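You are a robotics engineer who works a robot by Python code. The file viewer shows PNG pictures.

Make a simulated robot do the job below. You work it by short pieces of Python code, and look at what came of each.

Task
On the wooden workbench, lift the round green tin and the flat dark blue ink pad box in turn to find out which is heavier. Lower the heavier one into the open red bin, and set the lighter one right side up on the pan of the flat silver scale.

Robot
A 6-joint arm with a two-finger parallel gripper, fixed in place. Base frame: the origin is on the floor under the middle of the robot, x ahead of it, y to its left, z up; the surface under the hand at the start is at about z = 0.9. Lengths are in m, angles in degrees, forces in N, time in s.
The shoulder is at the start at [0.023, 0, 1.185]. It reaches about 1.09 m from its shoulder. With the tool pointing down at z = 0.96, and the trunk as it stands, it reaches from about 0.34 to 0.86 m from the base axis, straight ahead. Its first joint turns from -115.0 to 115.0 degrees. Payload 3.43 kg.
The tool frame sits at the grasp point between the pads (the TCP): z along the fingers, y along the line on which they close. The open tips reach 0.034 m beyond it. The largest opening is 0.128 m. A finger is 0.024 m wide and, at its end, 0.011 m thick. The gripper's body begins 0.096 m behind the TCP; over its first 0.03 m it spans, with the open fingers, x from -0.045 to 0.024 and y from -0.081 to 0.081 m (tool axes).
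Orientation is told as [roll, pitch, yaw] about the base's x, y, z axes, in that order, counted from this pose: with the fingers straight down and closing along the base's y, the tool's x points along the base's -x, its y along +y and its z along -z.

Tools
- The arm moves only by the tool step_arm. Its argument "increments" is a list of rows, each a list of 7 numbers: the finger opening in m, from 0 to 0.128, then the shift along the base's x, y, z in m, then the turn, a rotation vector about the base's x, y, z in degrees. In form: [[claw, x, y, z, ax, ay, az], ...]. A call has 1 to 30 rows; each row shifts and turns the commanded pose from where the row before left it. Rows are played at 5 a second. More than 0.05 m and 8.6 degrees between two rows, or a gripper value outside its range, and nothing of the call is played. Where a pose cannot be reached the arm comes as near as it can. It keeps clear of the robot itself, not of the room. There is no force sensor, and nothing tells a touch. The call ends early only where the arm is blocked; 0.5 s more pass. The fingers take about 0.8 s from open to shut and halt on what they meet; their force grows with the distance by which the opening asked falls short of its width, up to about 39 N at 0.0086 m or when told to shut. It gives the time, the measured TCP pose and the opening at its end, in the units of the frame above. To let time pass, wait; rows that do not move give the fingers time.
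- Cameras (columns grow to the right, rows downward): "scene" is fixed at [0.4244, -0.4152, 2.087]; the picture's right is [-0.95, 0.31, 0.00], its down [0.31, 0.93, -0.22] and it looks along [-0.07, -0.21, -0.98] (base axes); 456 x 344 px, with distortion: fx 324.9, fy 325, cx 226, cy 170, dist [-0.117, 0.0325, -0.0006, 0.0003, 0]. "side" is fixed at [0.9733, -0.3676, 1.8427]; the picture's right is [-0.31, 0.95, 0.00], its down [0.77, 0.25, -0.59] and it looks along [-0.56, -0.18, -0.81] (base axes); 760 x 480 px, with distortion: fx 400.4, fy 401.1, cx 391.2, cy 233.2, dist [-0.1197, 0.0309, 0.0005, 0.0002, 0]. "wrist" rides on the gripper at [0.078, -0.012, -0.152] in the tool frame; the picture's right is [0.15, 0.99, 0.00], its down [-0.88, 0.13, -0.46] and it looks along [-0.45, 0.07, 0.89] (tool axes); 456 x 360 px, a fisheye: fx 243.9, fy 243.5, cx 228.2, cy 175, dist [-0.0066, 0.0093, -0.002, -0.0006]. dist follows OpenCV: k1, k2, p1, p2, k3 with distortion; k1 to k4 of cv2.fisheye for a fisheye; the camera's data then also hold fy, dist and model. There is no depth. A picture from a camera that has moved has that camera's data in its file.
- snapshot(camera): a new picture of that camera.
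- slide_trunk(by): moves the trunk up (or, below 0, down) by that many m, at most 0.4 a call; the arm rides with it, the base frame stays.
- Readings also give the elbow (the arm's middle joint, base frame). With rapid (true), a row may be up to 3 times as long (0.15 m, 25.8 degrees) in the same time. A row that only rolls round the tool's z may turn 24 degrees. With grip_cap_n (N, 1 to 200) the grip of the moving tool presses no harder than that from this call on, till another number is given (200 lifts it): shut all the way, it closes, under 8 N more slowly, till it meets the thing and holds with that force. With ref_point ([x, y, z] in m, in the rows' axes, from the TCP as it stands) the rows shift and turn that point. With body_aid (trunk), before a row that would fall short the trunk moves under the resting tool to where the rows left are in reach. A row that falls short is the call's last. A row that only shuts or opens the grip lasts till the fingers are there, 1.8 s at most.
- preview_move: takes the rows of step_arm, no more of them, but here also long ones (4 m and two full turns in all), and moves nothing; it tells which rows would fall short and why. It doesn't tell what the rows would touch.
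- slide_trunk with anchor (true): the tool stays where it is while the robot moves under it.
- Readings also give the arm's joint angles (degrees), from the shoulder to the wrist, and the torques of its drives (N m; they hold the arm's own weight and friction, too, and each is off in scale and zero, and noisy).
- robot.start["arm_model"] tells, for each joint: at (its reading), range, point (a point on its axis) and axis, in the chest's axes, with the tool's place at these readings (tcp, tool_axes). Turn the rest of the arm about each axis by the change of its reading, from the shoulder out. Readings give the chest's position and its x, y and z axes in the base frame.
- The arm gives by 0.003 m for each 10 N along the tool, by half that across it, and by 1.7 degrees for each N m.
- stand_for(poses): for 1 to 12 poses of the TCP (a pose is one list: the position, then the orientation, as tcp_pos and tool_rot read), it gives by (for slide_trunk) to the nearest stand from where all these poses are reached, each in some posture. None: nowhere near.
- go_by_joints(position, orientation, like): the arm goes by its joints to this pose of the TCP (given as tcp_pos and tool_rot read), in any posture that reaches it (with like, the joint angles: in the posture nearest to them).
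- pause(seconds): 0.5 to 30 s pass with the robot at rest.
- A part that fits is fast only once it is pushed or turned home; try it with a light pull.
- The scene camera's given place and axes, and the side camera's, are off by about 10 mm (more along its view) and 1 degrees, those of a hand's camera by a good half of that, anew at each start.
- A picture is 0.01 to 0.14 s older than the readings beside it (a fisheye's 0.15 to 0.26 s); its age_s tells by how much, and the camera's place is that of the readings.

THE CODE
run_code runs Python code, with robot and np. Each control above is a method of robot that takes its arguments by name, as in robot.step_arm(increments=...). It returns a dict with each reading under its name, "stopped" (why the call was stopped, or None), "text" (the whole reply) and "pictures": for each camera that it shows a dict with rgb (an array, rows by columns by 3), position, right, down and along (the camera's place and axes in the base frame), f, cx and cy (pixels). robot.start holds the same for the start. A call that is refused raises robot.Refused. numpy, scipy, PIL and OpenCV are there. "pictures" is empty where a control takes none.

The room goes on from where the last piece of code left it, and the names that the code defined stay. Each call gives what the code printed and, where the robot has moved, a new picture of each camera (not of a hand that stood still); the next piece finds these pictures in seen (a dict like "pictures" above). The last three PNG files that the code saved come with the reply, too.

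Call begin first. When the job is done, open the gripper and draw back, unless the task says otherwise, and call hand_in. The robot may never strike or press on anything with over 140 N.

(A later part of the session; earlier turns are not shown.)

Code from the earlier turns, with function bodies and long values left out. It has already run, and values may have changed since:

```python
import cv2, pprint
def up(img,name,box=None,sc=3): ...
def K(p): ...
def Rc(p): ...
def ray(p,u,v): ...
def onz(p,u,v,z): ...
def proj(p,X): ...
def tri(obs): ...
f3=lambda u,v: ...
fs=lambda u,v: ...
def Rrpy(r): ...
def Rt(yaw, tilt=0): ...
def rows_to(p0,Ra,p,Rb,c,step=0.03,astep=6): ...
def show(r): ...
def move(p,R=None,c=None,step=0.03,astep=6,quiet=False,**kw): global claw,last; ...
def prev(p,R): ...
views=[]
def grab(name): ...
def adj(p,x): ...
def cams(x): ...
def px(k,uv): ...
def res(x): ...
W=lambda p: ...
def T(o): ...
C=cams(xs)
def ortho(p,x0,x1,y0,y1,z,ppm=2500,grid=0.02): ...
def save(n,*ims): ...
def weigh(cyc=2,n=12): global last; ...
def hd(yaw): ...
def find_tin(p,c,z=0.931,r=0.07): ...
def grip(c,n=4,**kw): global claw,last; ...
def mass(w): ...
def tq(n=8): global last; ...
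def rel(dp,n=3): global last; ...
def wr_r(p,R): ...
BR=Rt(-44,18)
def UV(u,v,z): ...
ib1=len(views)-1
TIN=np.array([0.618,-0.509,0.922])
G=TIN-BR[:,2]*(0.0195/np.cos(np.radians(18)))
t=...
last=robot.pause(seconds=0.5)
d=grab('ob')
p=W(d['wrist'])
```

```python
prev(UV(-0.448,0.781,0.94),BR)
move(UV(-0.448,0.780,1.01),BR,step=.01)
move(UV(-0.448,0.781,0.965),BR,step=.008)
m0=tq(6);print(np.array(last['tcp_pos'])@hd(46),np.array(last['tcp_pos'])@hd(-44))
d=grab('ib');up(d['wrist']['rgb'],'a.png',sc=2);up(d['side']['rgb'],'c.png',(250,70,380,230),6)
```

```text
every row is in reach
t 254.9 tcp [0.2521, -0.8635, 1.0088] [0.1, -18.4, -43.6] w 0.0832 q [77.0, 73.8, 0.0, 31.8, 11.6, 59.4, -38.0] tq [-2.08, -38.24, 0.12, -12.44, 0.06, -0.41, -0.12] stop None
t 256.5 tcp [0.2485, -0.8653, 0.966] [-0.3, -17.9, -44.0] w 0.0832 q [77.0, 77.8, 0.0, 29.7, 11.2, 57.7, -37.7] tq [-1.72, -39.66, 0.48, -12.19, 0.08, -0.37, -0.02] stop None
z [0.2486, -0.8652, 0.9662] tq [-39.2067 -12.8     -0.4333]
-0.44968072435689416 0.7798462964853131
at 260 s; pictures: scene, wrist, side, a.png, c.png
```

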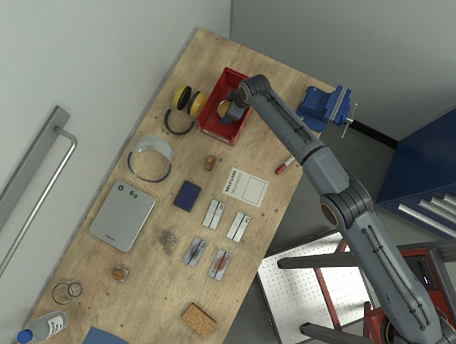

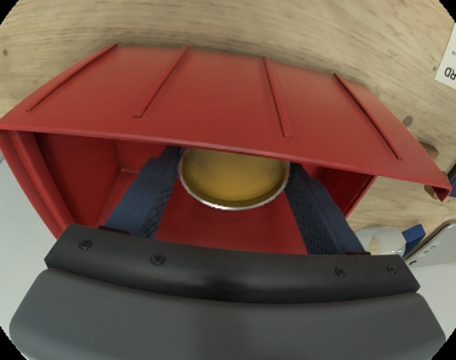

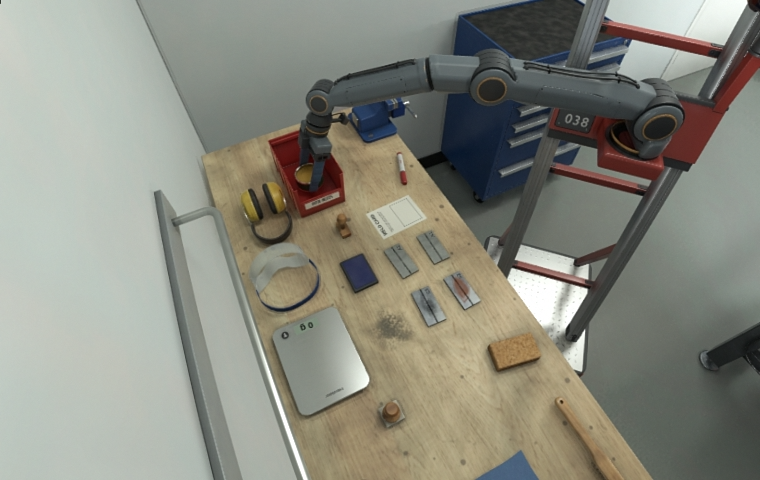

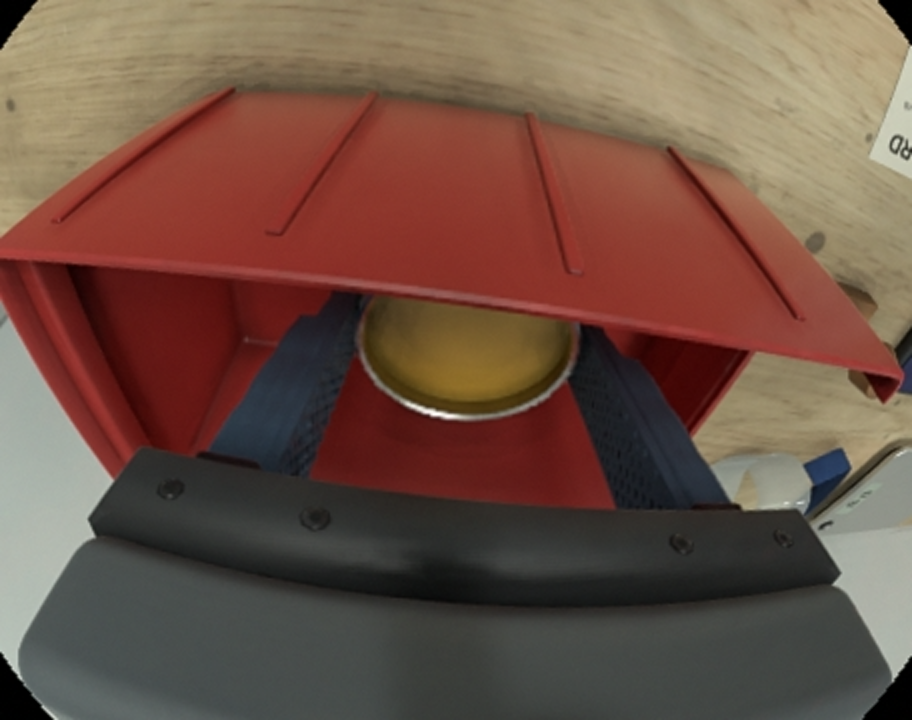

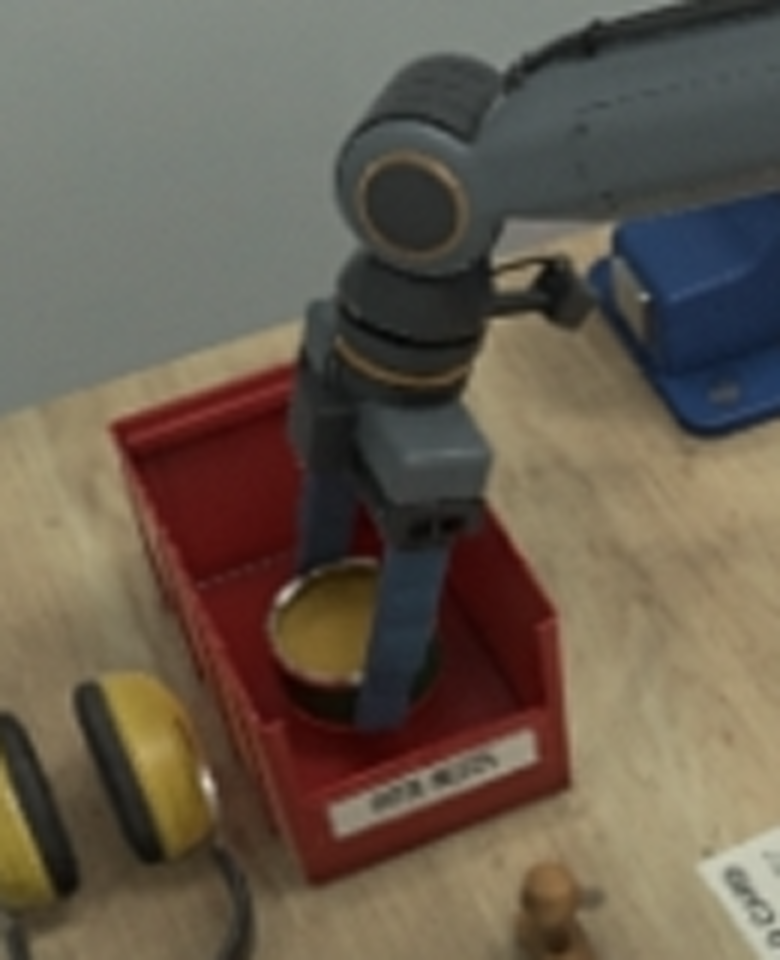

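```python
rel([0,0,-0.011],4);m=tq(5)
for k in range(7):
    if m[1]-m0[1]>1.0: print('contact');break
    if last['tcp_pos'][2]<0.9395: print('limit');break
    rel([0,0,-0.0028]);m=tq(5)
show(last)
```

```text
z [0.2493, -0.8653, 0.9543] tq [-39.382 -12.936  -0.43 ]
z [0.2497, -0.8658, 0.9518] tq [-39.754 -12.858  -0.434]
z [0.2498, -0.8652, 0.9485] tq [-39.25  -12.57   -0.426]
z [0.2493, -0.8658, 0.9451] tq [-39.594 -12.766  -0.46 ]
z [0.249, -0.8663, 0.9454] tq [-35.778 -10.358  -0.232]
contact
t 276.7 tcp [0.249, -0.8663, 0.9454] [-0.1, -18.0, -44.1] w 0.0832 q [77.0, 80.3, 0.0, 27.5, 11.4, 57.5, -37.8] tq [-2.35, -35.42, 0.03, -10.03, -0.27, -0.31, -0.11] stop None
at 277 s; pictures: scene, wrist, side
```

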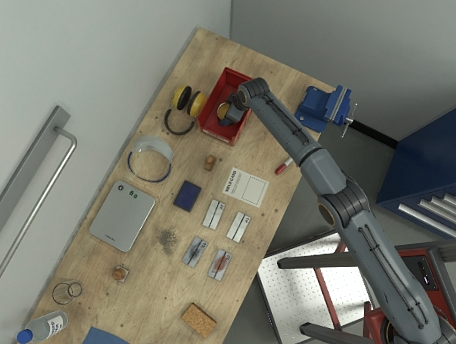

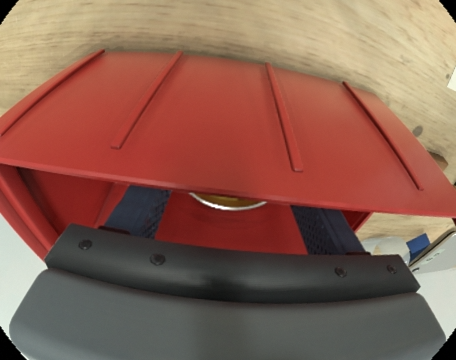

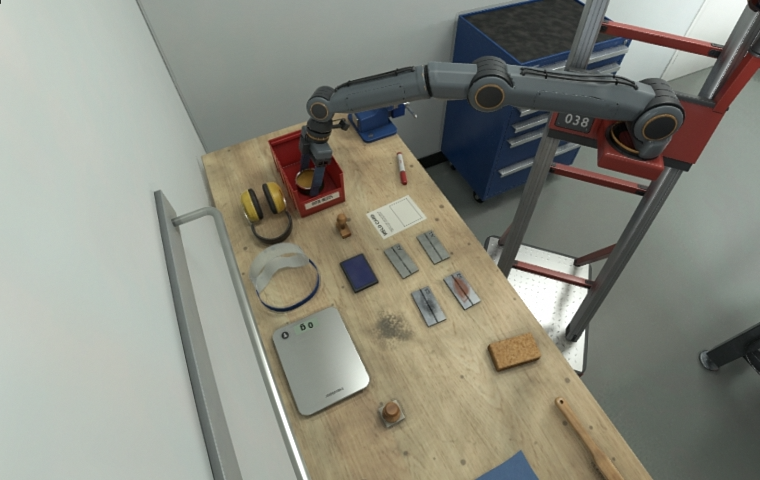

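```python
grip(0.106,5)
move(UV(-0.449,0.778,1.02),BR,step=.01)
move(UV(-0.445,0.772,1.11),BR,step=.015)
last=robot.pause(seconds=0.5);d=grab('binned');up(d['wrist']['rgb'],'a.png',sc=2)
```

```text
t 278.2 tcp [0.2496, -0.8663, 0.9437] [0.0, -18.0, -44.1] w 0.1063 q [77.0, 80.5, 0.0, 27.3, 11.4, 57.4, -37.9] tq [-1.69, -38.03, 0.07, -12.03, 0.03, -0.31, -0.16] stop None
t 280.2 tcp [0.2485, -0.8625, 1.0201] [-0.1, -18.0, -44.1] w 0.1063 q [77.0, 72.8, 0.0, 32.3, 11.1, 60.1, -37.2] tq [-2.56, -36.45, -0.15, -12.04, -0.07, -0.26, -0.2] stop None
t 282.0 tcp [0.2457, -0.8569, 1.1094] [-0.1, -18.0, -44.1] w 0.1063 q [77.2, 66.6, 0.0, 32.4, 10.6, 66.1, -36.1] tq [-1.54, -36.23, 0.02, -11.6, 0.05, -0.29, -0.1] stop None
at 282 s; pictures: scene, wrist, side, a.png
```

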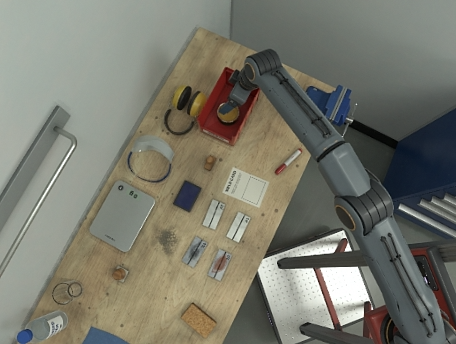

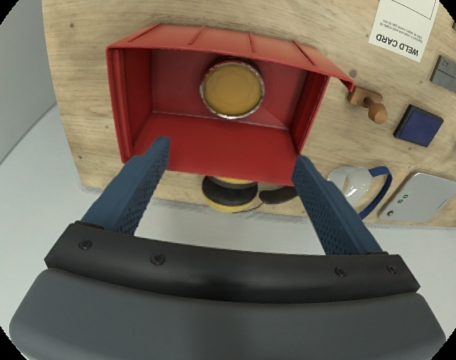

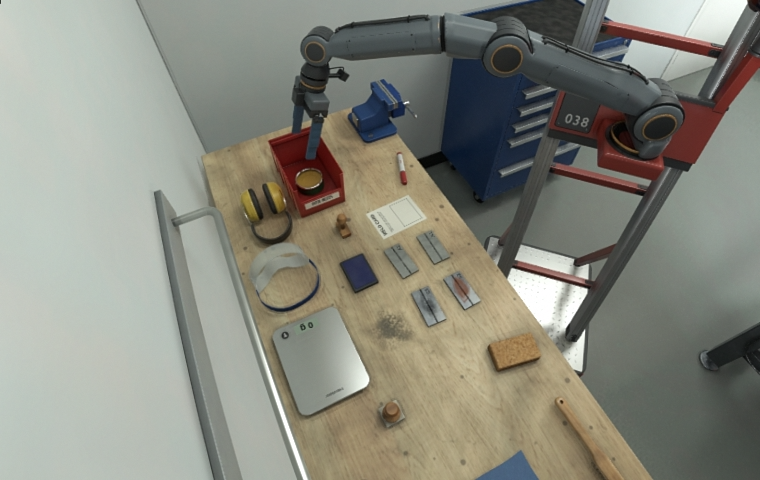

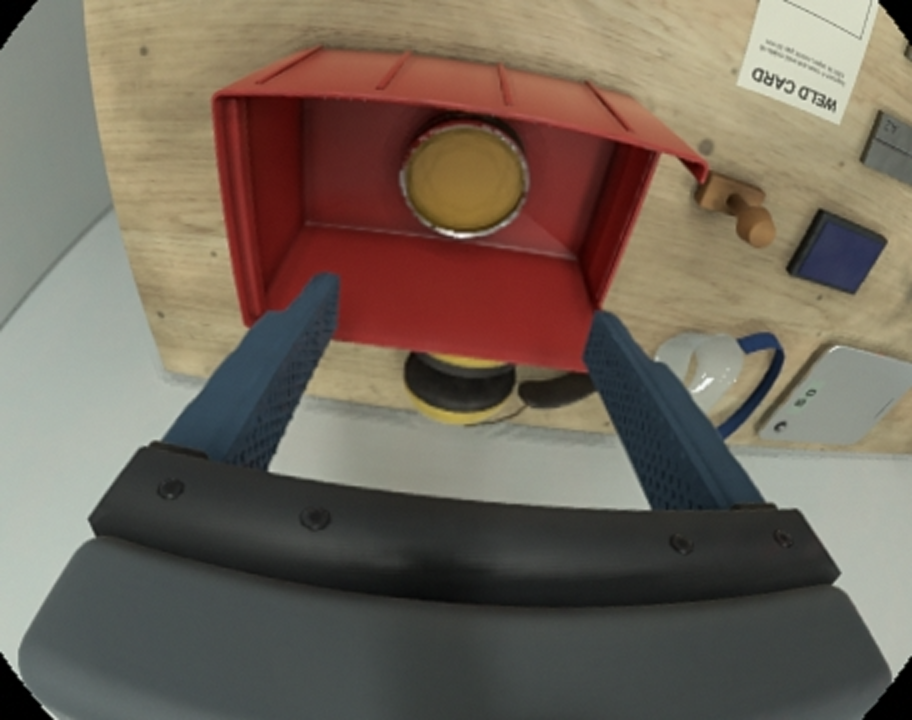

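```python
SR=Rt(-44,23)
move([0.47,-0.59,1.22],SR,c=0.128)
last=robot.slide_trunk(by=-0.14);show(last);print(last['chest position'])
prev(UV(0.085,0.954,0.955),SR);prev(UV(0.085,0.954,1.0),SR)
PC=np.array([0.4975,-0.6165,0.905])
PG=PC-hd(-44)*0.008;PG[2]=0.9372
move(PG+[0,0,0.05],SR,step=.015)
last=robot.pause(seconds=1);d=grab('pk');p=W(d['wrist']);up(p['rgb'],'a.png',sc=2)
save('b.png',ortho(p,.42,.58,-.70,-.54,.910,5000))
```

```text
t 285.5 tcp [0.4707, -0.5889, 1.2198] [-0.2, -22.7, -43.8] w 0.1282 q [52.9, 31.2, 0.0, 82.3, 4.7, 44.1, -11.7] tq [-2.01, -27.04, -0.1, -12.05, 0.0, -0.52, -0.13] stop None
t 287.8 tcp [0.4701, -0.5895, 1.0811] [-0.1, -22.7, -43.8] w 0.1282 q [55.7, 28.3, 0.0, 87.3, 6.7, 42.3, -16.0] tq [-0.65, -26.18, 0.08, -11.38, -0.18, -0.53, -0.17] stop None
[0.0468, 0.0001, 1.1053]
every row is in reach
every row is in reach
t 289.7 tcp [0.4934, -0.6097, 0.9862] [0.0, -23.2, -43.9] w 0.1282 q [55.3, 37.3, 0.0, 86.2, 8.2, 34.2, -17.3] tq [-1.84, -28.6, 0.15, -10.38, -0.01, -0.63, -0.19] stop None
at 291 s; pictures: scene, wrist, side, a.png, b.png
```

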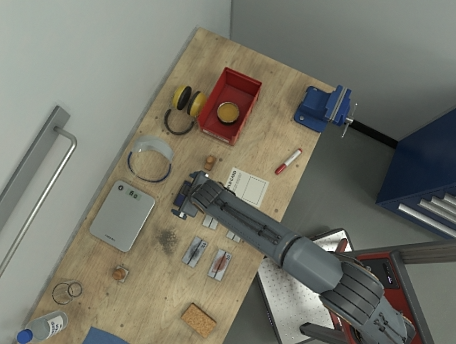

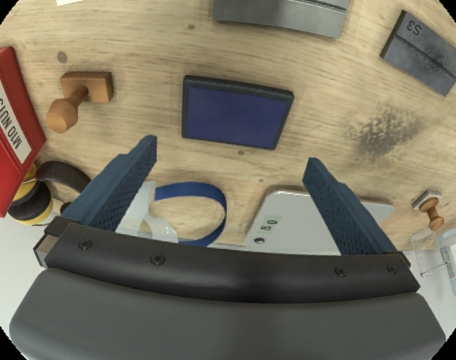

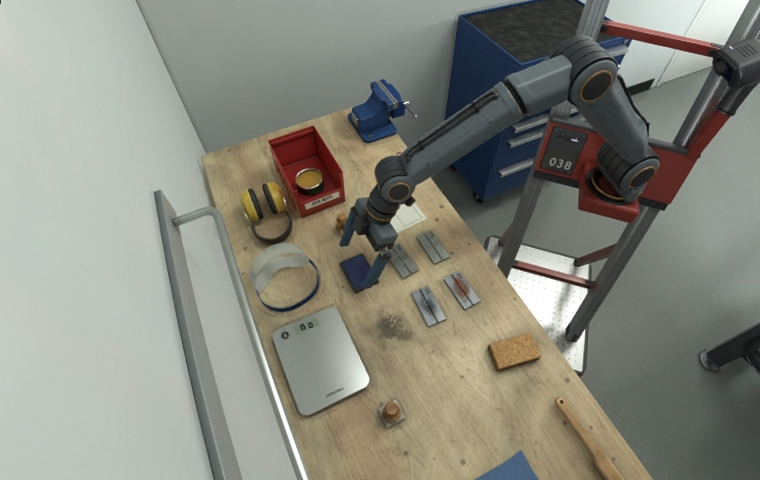

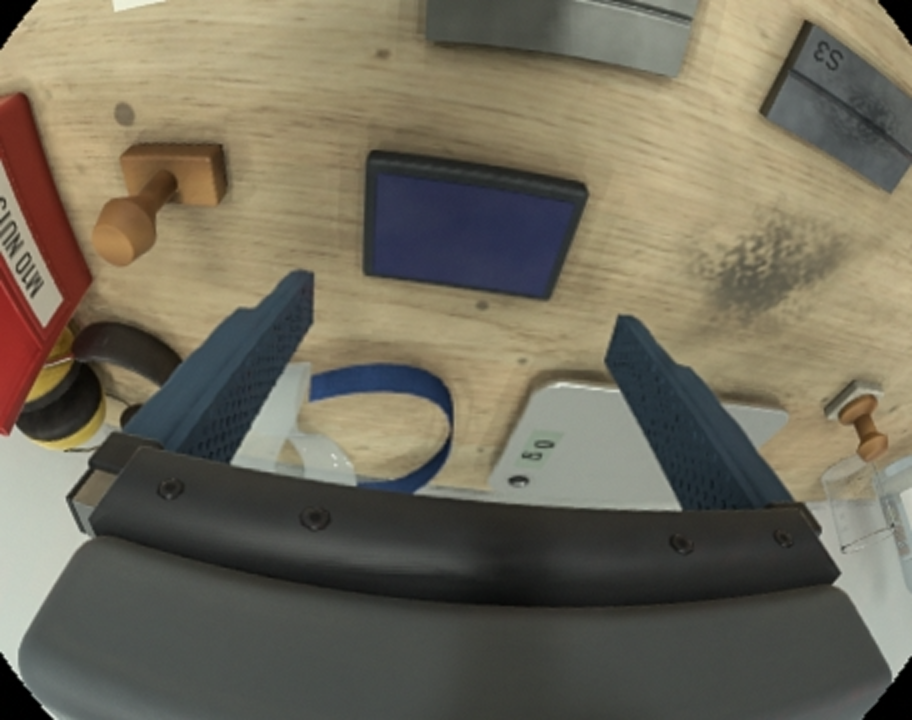

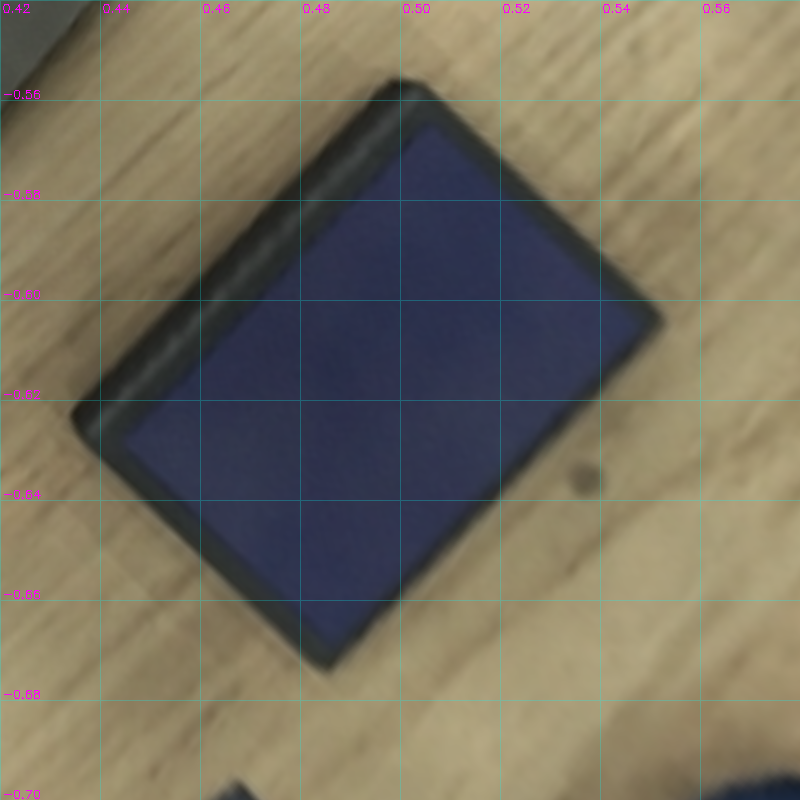

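```python
PC=np.array([0.4962,-0.616,0.905])
PG=PC-hd(-44)*0.007;PG[2]=0.9372
move(PG+[0,0,0.02],SR,step=.008)
move(PG+[0,0,0.006],SR,step=.005);m0=tq(5)
for k in range(4):
    dz=max(-0.003,0.9370-last['tcp_pos'][2])
    if dz>-0.0006: break
    rel([0,0,dz]);m=tq(5)
    if m[1]-m0[1]>1.0: print('contact');rel([0,0,0.0015]);break
d=grab('pk2');p=W(d['wrist'])
save('b.png',ortho(p,.42,.58,-.70,-.54,.910,4000))
print(PG)
```

```text
t 291.9 tcp [0.4909, -0.6119, 0.9579] [-0.1, -23.1, -44.1] w 0.1282 q [55.4, 39.3, 0.0, 87.1, 8.3, 31.1, -17.6] tq [-2.0, -28.93, 0.07, -10.89, -0.23, -0.51, -0.13] stop None
t 292.9 tcp [0.4916, -0.6107, 0.9418] [-0.1, -23.1, -44.1] w 0.1282 q [55.3, 40.3, 0.0, 87.6, 8.7, 29.6, -17.9] tq [-2.45, -28.96, 0.42, -9.95, -0.1, -0.56, -0.17] stop None
z [0.4916, -0.6107, 0.9419] tq [-28.984 -10.462  -0.526]
z [0.4917, -0.612, 0.94] tq [-29.008 -10.476  -0.546]
z [0.4905, -0.6119, 0.9371] tq [-28.428 -10.152  -0.482]
[ 0.4912 -0.6111  0.9372]
at 302 s; pictures: scene, wrist, side, b.png
```

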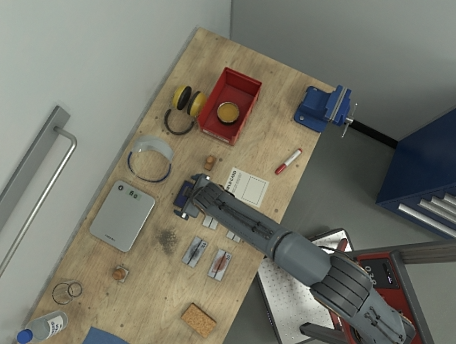

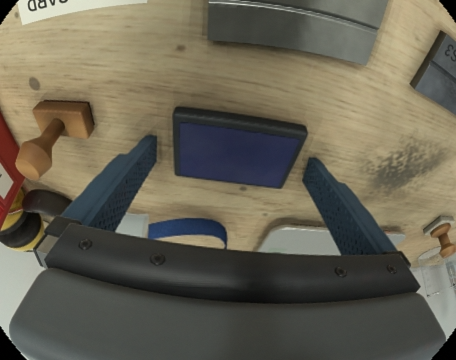

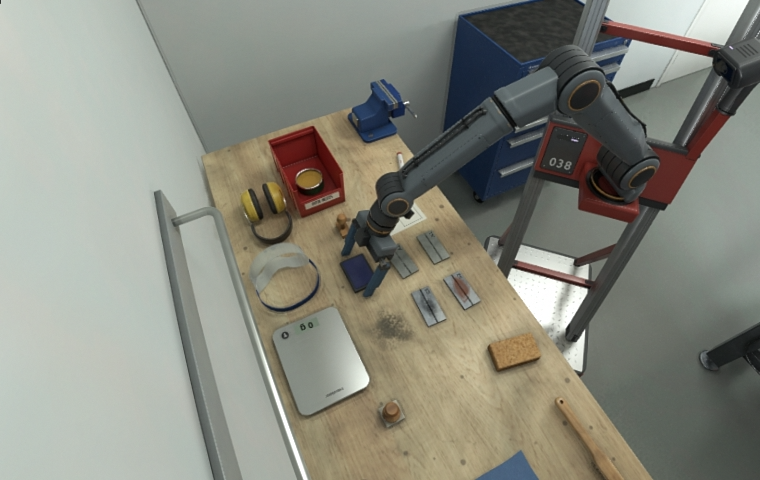

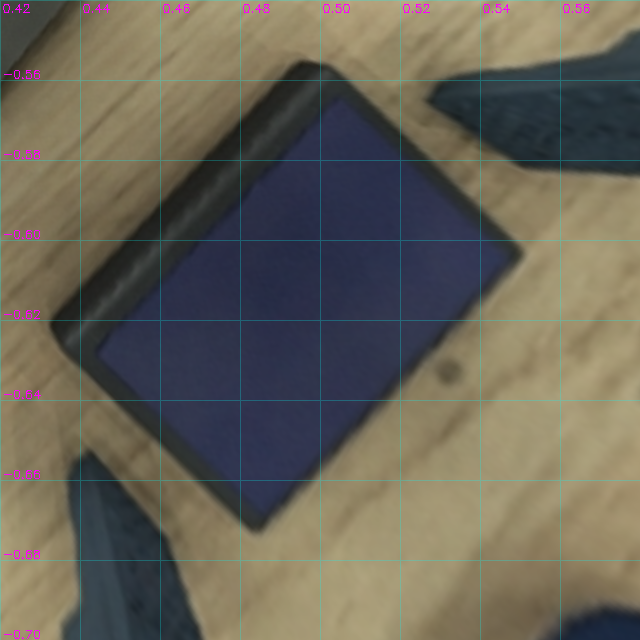

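```python
rel([0,0,0.0005],2);show(last)
grip(0.0,5,grip_cap_n=20);GP=np.array(last['tcp_pos']);d0=grab('g')
rel([0,0,0.02],6);last=robot.pause(seconds=1.0);show(last);d=grab('u')
save('a.png',*[cv2.resize(x['wrist']['rgb'][70:250,140:330],None,fx=3.5,fy=3.5,interpolation=cv2.INTER_CUBIC) for x in (d0,d)])
up(d['side']['rgb'],'c.png',(315,220,415,320),8)
```

```text
t 303.0 tcp [0.4906, -0.612, 0.9367] [-0.1, -23.1, -44.1] w 0.1282 q [55.4, 40.7, 0.0, 87.7, 9.0, 29.1, -18.3] tq [-2.16, -28.99, 0.03, -9.95, -0.16, -0.49, -0.08] stop None
t 305.6 tcp [0.491, -0.6116, 0.9362] [-0.2, -23.1, -44.0] w 0.0993 q [55.3, 40.8, 0.0, 87.7, 8.8, 29.0, -18.1] tq [-2.15, -29.14, 0.26, -9.87, -0.16, -0.53, -0.08] stop None
t 308.1 tcp [0.491, -0.6116, 0.9566] [-0.1, -23.1, -44.1] w 0.0993 q [55.4, 39.4, 0.0, 87.2, 8.4, 31.0, -17.6] tq [-2.3, -29.56, 0.17, -10.6, -0.07, -0.64, -0.15] stop None
at 308 s; pictures: scene, wrist, side, a.png, c.png
```

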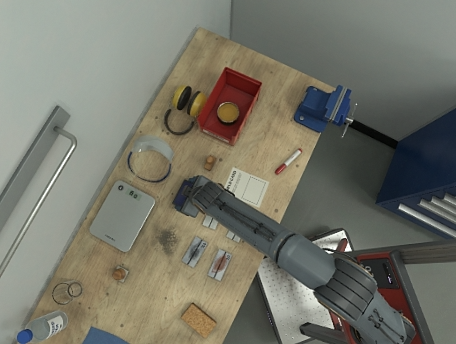

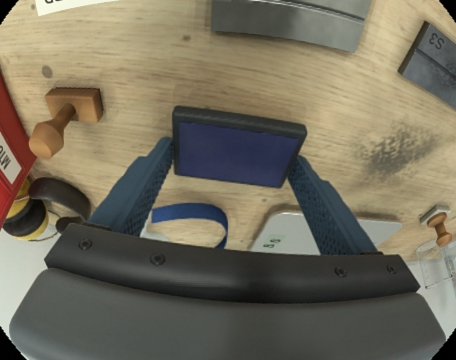

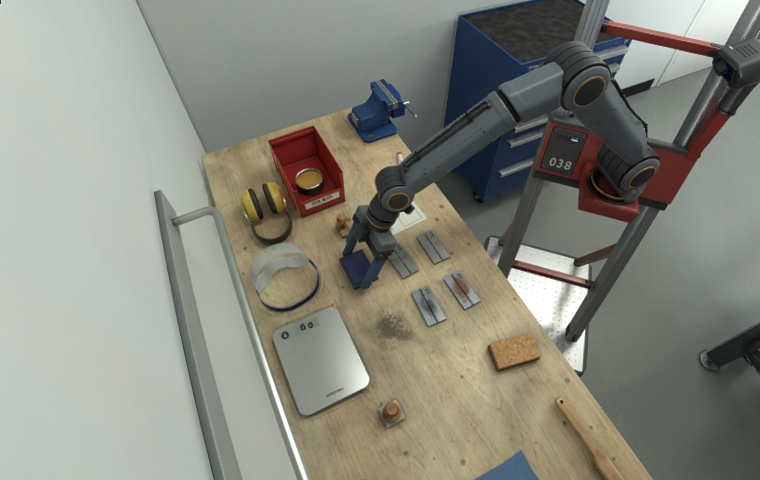

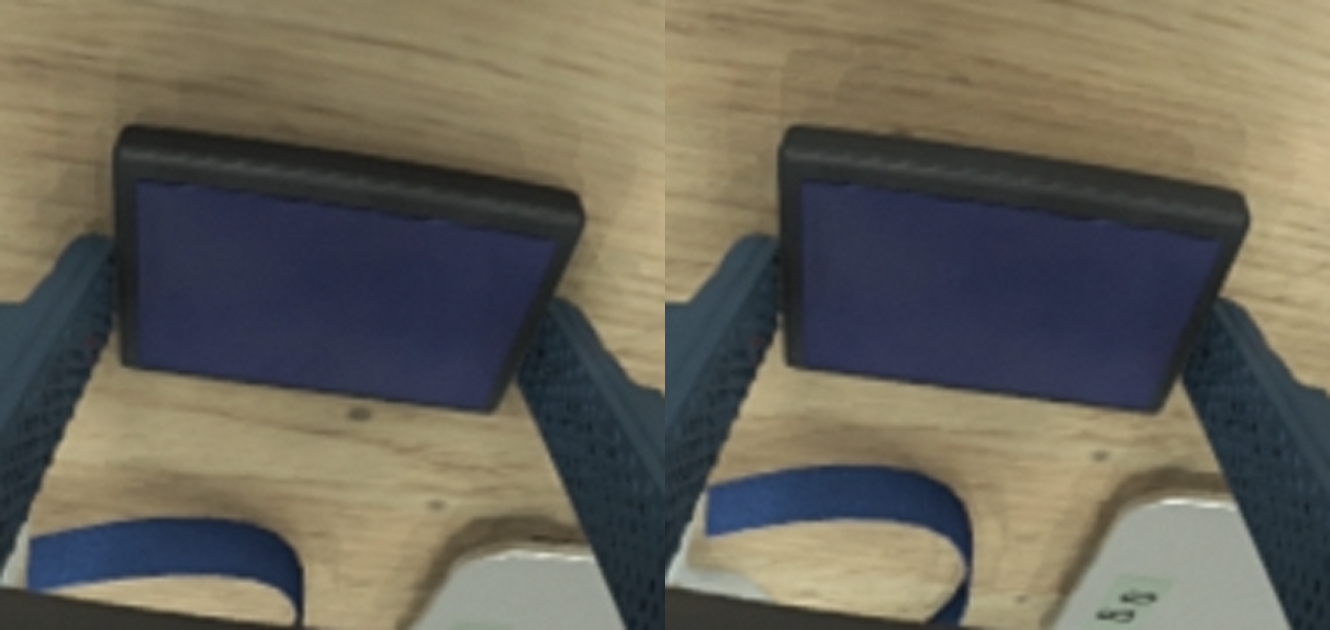

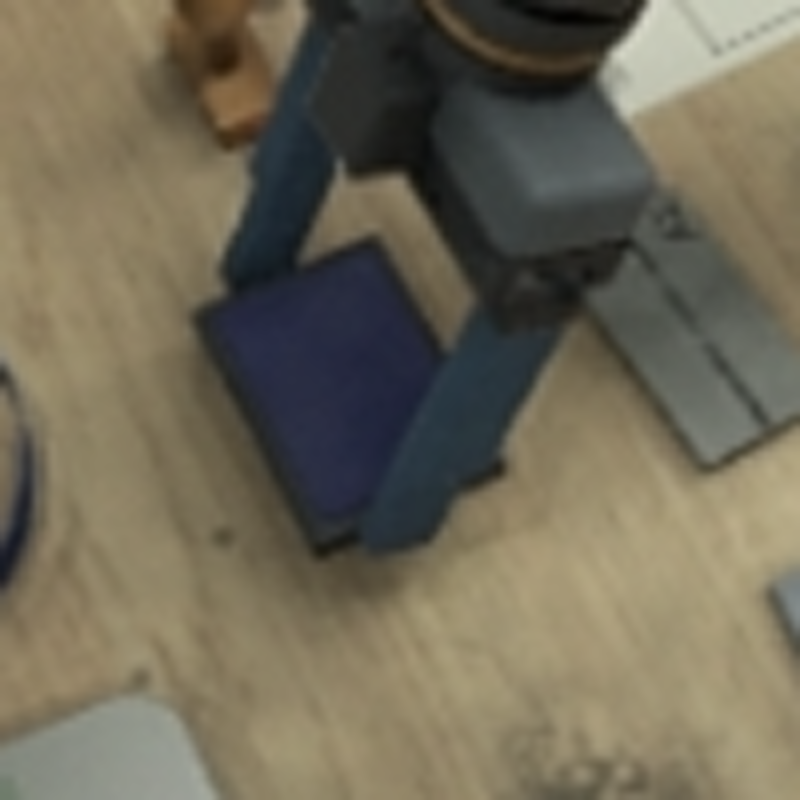

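```python
move([0.491,-0.6116,1.0],SR,step=.012)
move(UV(0.07,0.82,1.0),SR,step=.02)
move(UV(0.082,0.956,0.99),SR,step=.015)
last=robot.pause(seconds=0.5);d=grab('os');p=W(d['wrist']);up(p['rgb'],'a.png',sc=3)
up(d['side']['rgb'],'c.png',(255,260,405,425),6)
```

```text
t 309.3 tcp [0.4892, -0.613, 0.9995] [-0.1, -23.1, -44.0] w 0.0993 q [55.4, 36.4, 0.0, 85.9, 7.5, 35.3, -16.6] tq [-1.39, -28.63, -0.12, -11.0, 0.05, -0.59, -0.24] stop None
t 311.5 tcp [0.639, -0.5184, 0.9993] [0.3, -22.9, -44.3] w 0.0993 q [40.7, 40.4, 0.0, 78.6, -1.9, 38.2, 4.7] tq [-2.51, -29.84, -0.32, -11.57, -0.21, -0.63, -0.22] stop None
t 314.0 tcp [0.7453, -0.6053, 0.9914] [0.0, -23.3, -43.8] w 0.0993 q [40.6, 67.5, 0.0, 28.8, -1.4, 60.4, 3.5] tq [-1.59, -37.32, -0.4, -12.41, -0.24, -0.55, -0.2] stop None
at 314 s; pictures: scene, wrist, side, a.png, c.png
```

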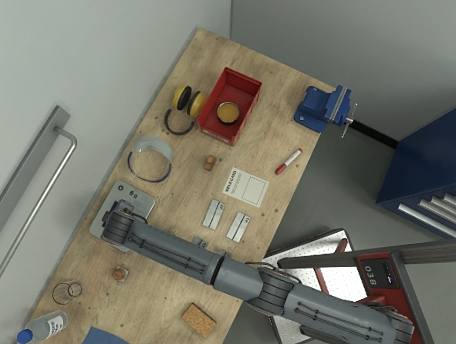

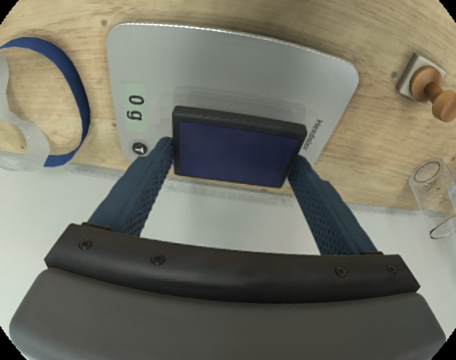

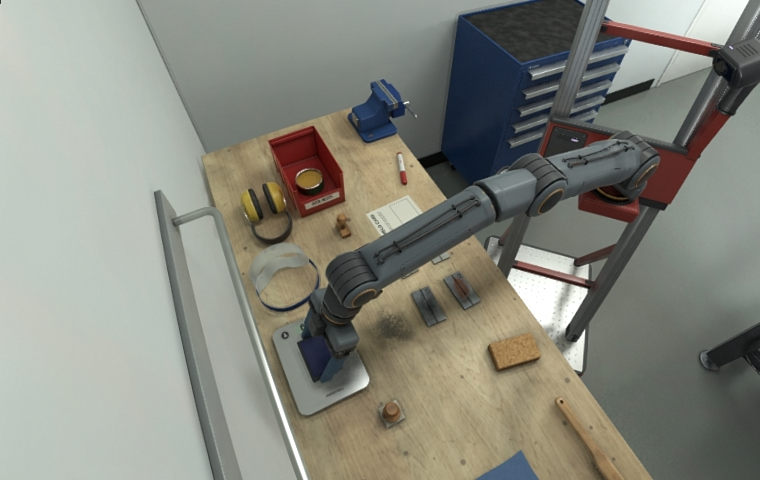

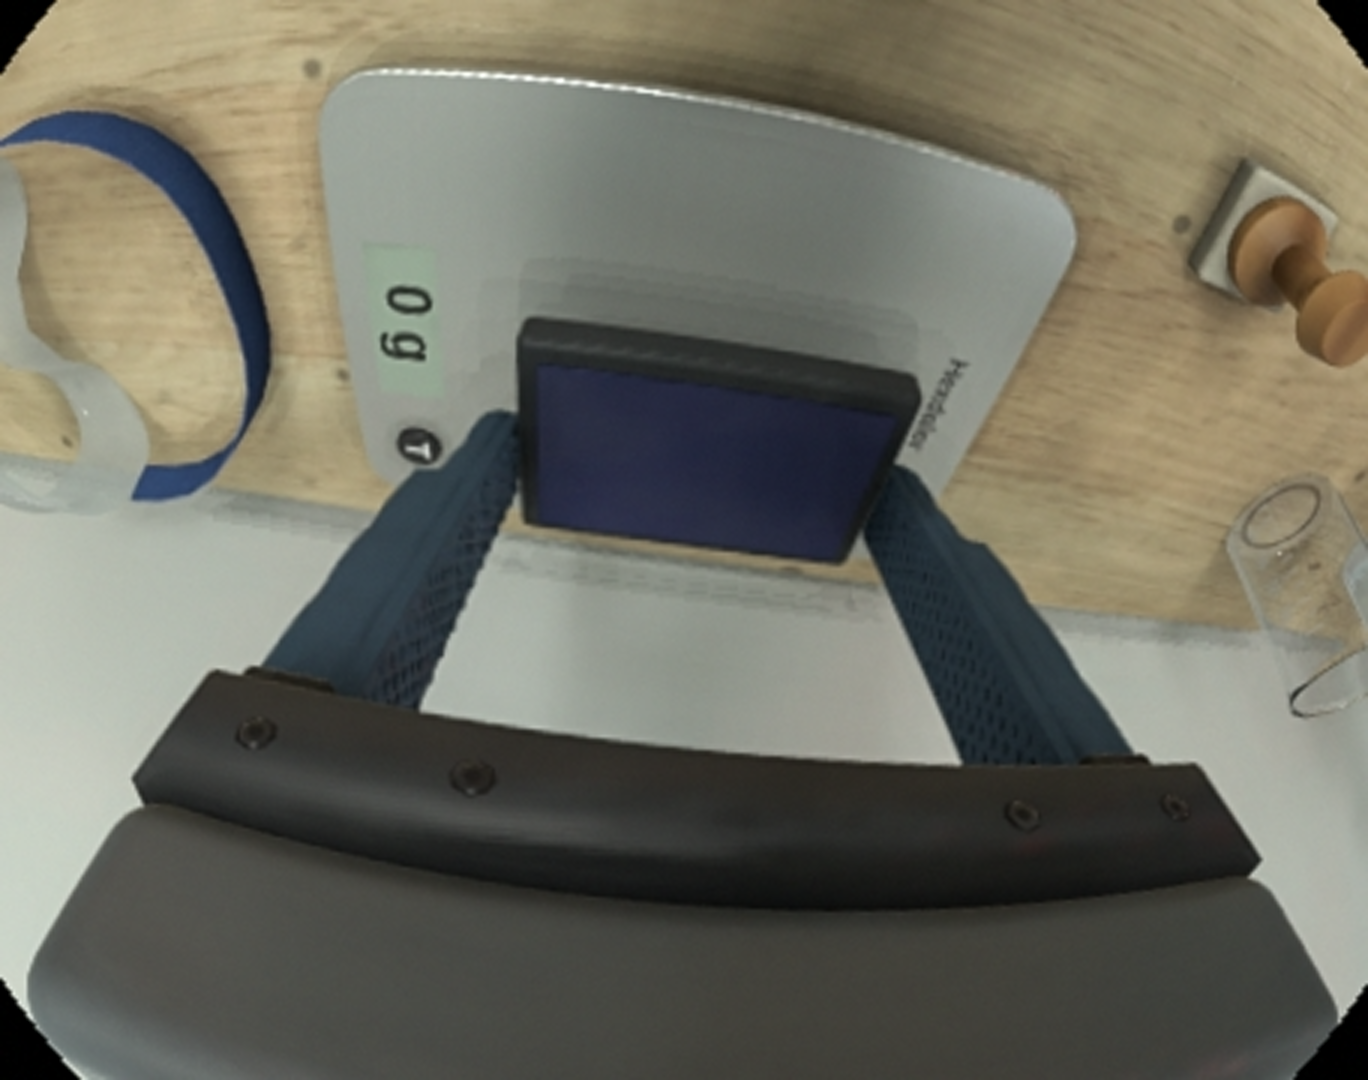

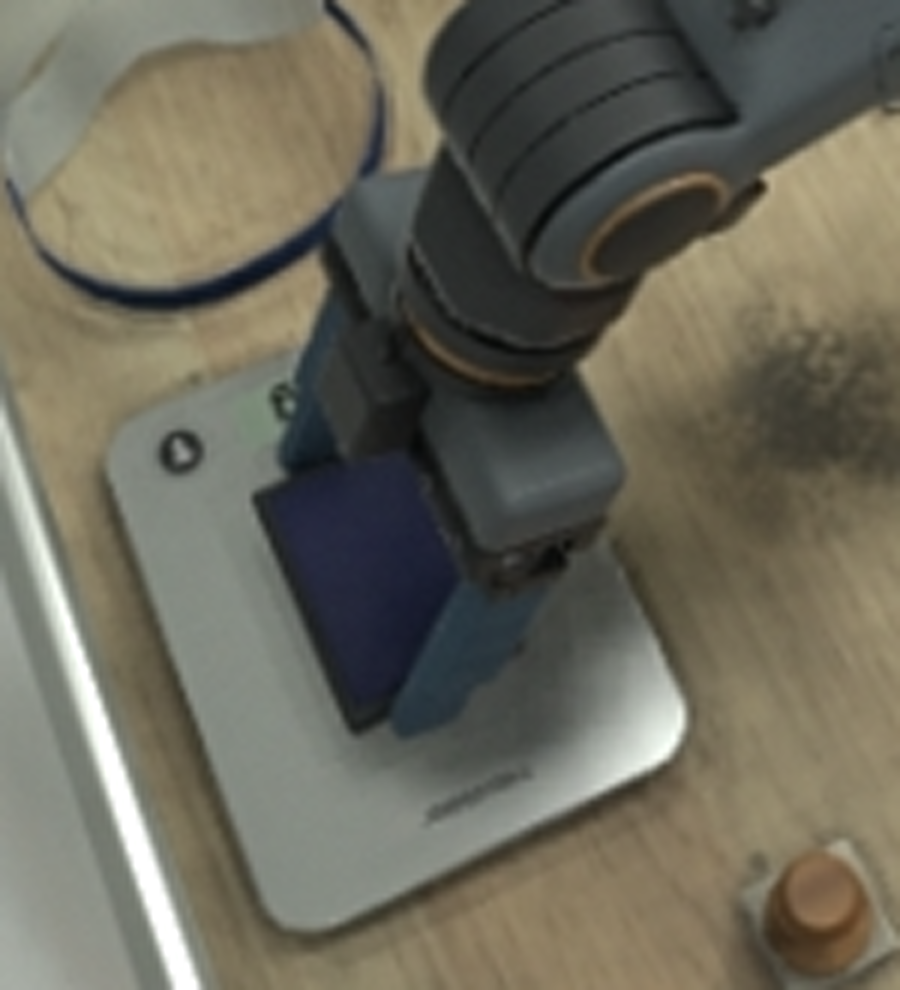

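```python
move(UV(0.082,0.957,0.967),SR,step=.006);m0=tq(6)
for k in range(10):
    if last['tcp_pos'][2]<0.947: print('limit');break
    rel([0,0,-0.0022]);m=tq(5)
    if m[1]-m0[1]>0.7: print('contact');break
d=grab('c');up(d['wrist']['rgb'],'a.png',(80,50,360,230),4)
```

```text
t 315.8 tcp [0.7459, -0.6055, 0.9662] [-0.2, -22.8, -44.1] w 0.0993 q [40.4, 69.0, 0.0, 29.2, -1.9, 59.0, 4.4] tq [-2.3, -39.0, 0.32, -13.12, -0.23, -0.68, -0.21] stop None
z [0.7457, -0.6055, 0.9665] tq [-38.1067 -12.4367  -0.5883]
z [0.7465, -0.6053, 0.9639] tq [-38.342 -12.618  -0.584]
z [0.7458, -0.6052, 0.9619] tq [-38.238 -12.456  -0.61 ]
z [0.7463, -0.6046, 0.9599] tq [-38.252 -12.432  -0.61 ]
z [0.7463, -0.6057, 0.9582] tq [-38.014 -12.63   -0.604]
z [0.7457, -0.607, 0.9563] tq [-38.256 -12.676  -0.604]
z [0.747, -0.6061, 0.954] tq [-35.814 -10.632  -0.312]
contact
at 339 s; pictures: scene, wrist, side, a.png
```

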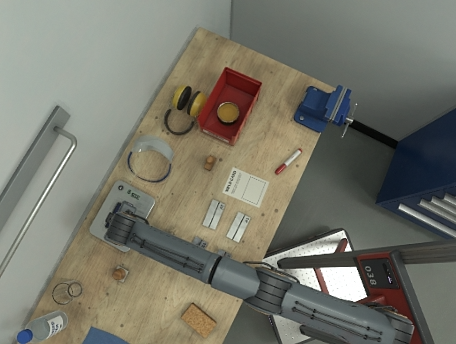

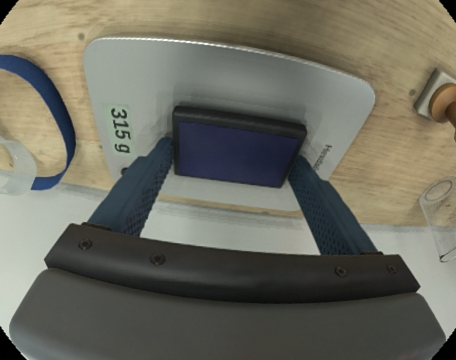

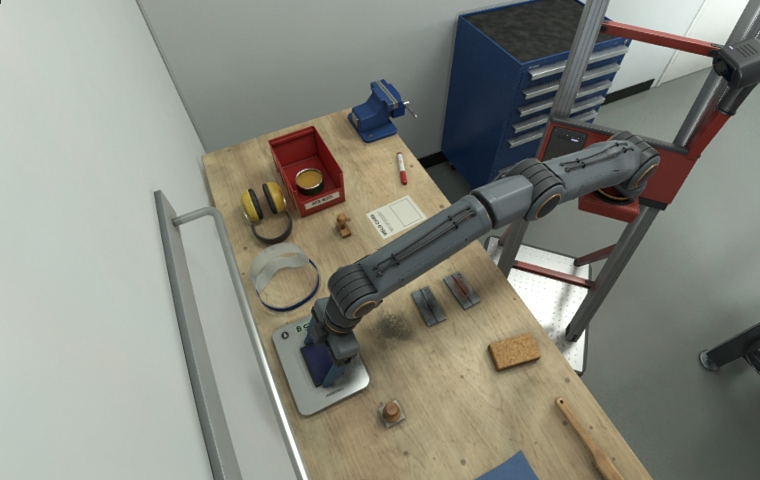

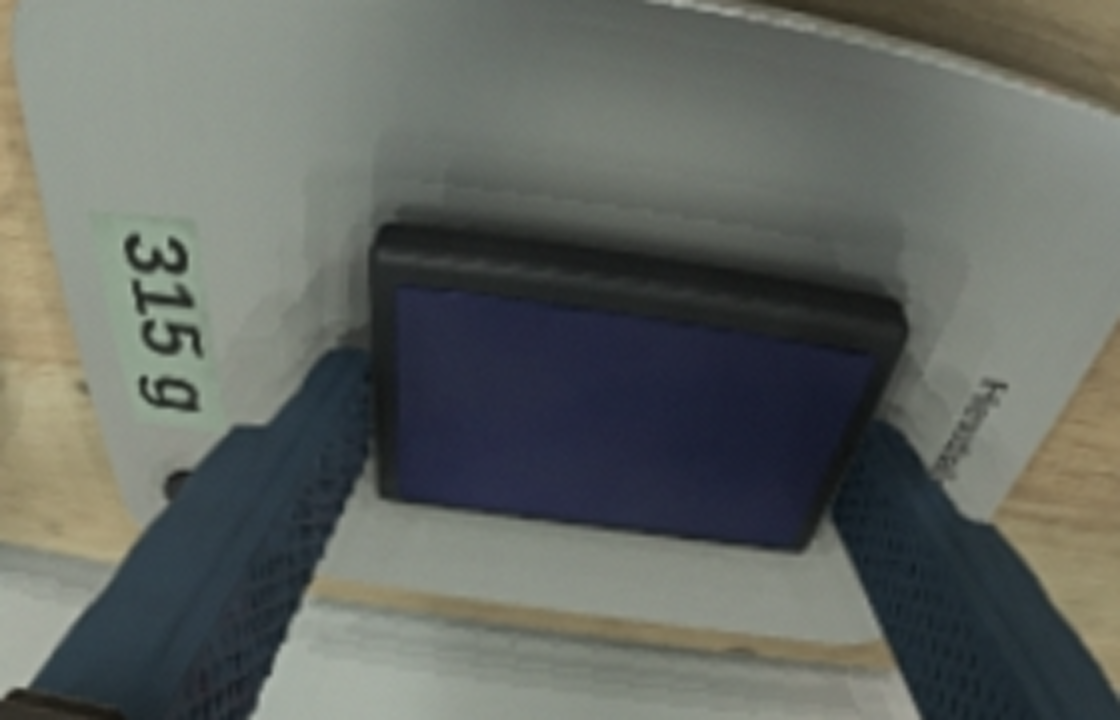

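```python
rel([0,0,0.001],2);show(last)
grip(0.12,5)
rel([0,0,0.025],5)
move(UV(0.08,0.93,1.03),SR,step=.012)
last=robot.pause(seconds=2);d=grab('c');up(d['wrist']['rgb'],'a.png',sc=3)
```

```text
t 340.3 tcp [0.7452, -0.6052, 0.9548] [-0.2, -22.9, -44.1] w 0.0993 q [40.4, 69.2, 0.0, 30.4, -1.9, 57.5, 4.4] tq [-1.81, -36.49, 0.22, -11.77, -0.24, -0.38, -0.22] stop None
t 341.6 tcp [0.7452, -0.6053, 0.9546] [-0.2, -22.9, -44.1] w 0.1206 q [40.4, 69.3, 0.0, 30.3, -1.9, 57.6, 4.4] tq [-1.88, -37.61, 0.43, -12.34, -0.16, -0.53, -0.16] stop None
t 344.5 tcp [0.7242, -0.5873, 1.029] [-0.2, -22.9, -44.1] w 0.1206 q [40.4, 58.4, 0.0, 41.1, -1.9, 57.6, 4.4] tq [-1.63, -35.55, 0.28, -12.65, -0.16, -0.45, -0.17] stop None
at 346 s; pictures: scene, wrist, side, a.png
```

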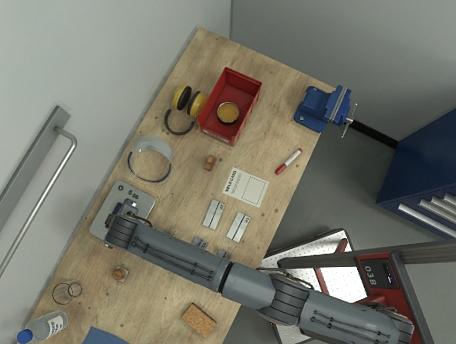

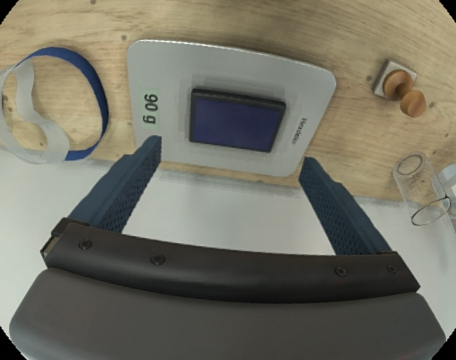

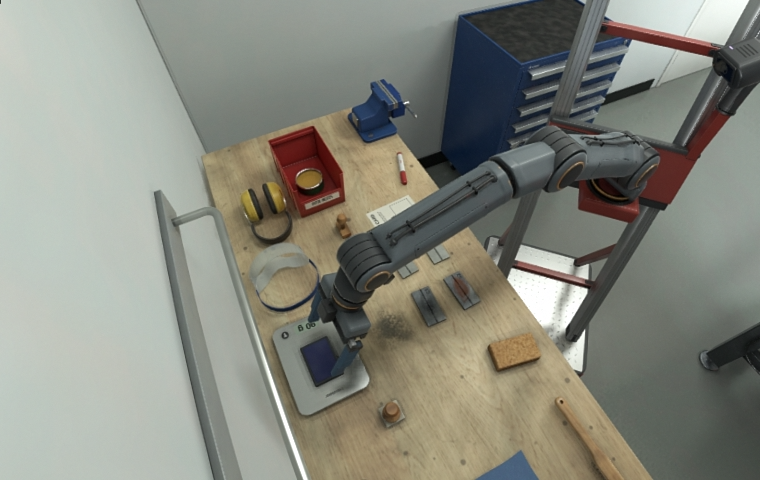

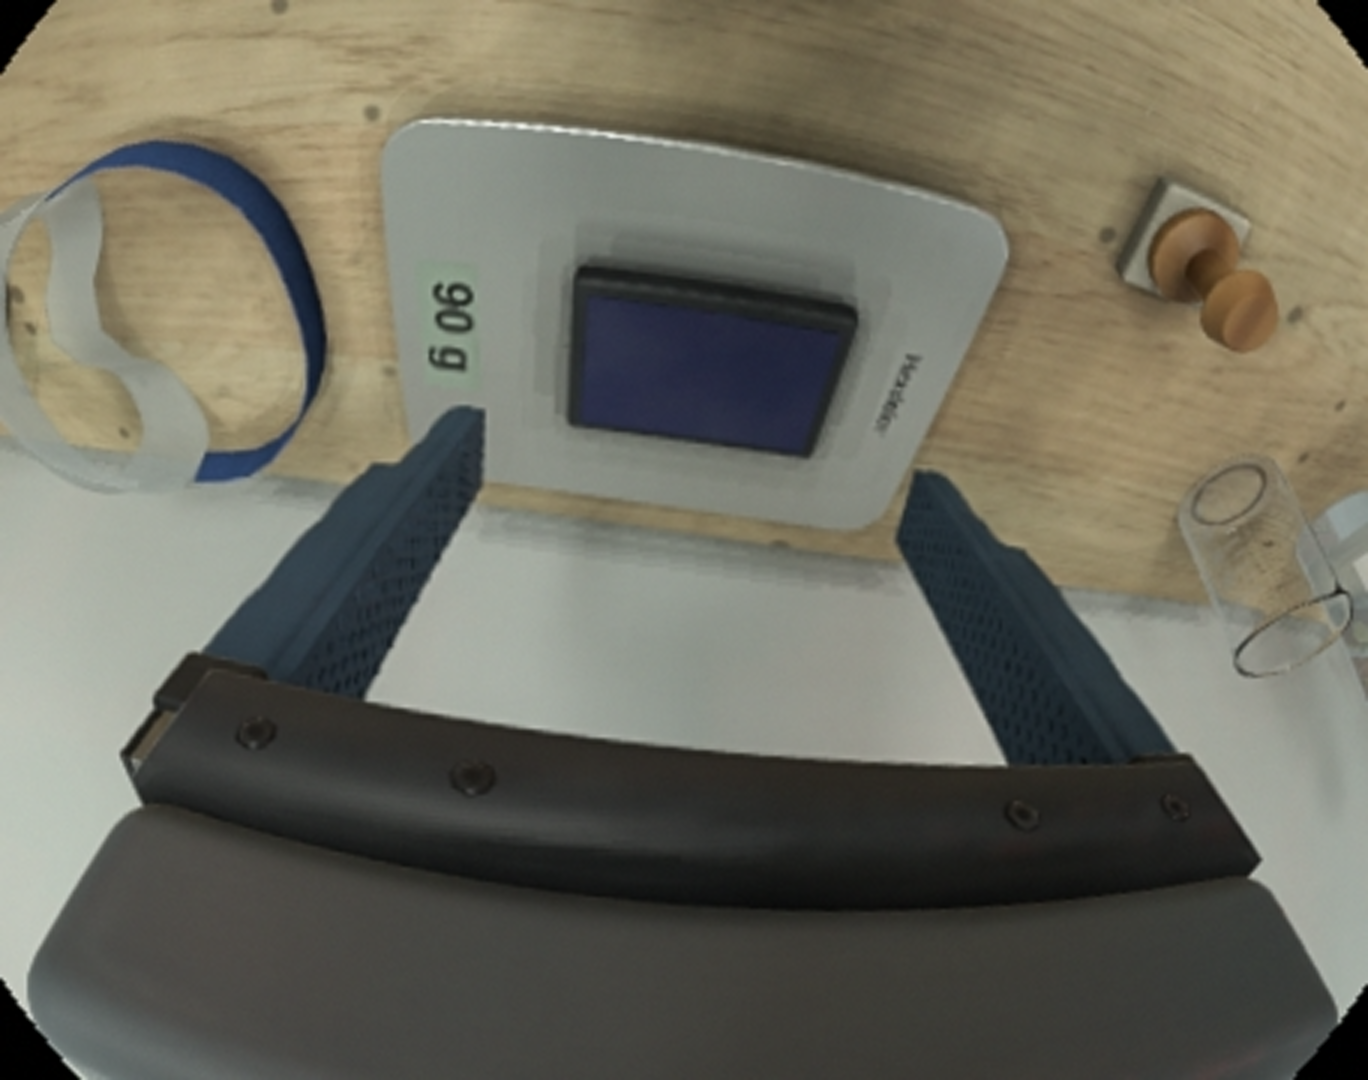

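```python
move([0.55,-0.45,1.15],Rt(-44,10),c=0.128)
move([0.42,-0.30,1.22],Rt(-38,0))
last=robot.pause(seconds=3);d=grab('end')
save('a.png',*[cv2.resize(x['scene']['rgb'][20:344,10:370],None,fx=2,fy=2,interpolation=cv2.INTER_CUBIC) for x in (views[0],d)])
save('b.png',*[cv2.resize(x['side']['rgb'][70:440,200:560],None,fx=2,fy=2,interpolation=cv2.INTER_CUBIC) for x in (views[0],d)])
```

```text
t 348.7 tcp [0.5493, -0.4499, 1.1505] [0.4, -10.0, -43.8] w 0.128 q [41.8, 25.2, 0.0, 80.0, 0.0, 64.7, 2.0] tq [-1.73, -24.55, -0.06, -11.56, -0.18, -0.17, -0.09] stop None
t 350.5 tcp [0.4216, -0.3004, 1.2226] [-0.3, -0.4, -38.1] w 0.128 q [38.3, 2.6, 0.0, 99.7, -0.4, 77.3, -0.2] tq [-1.46, -13.95, 0.07, -11.73, -0.2, -0.01, -0.1] stop None
at 353 s; pictures: scene, wrist, side, a.png, b.png
```

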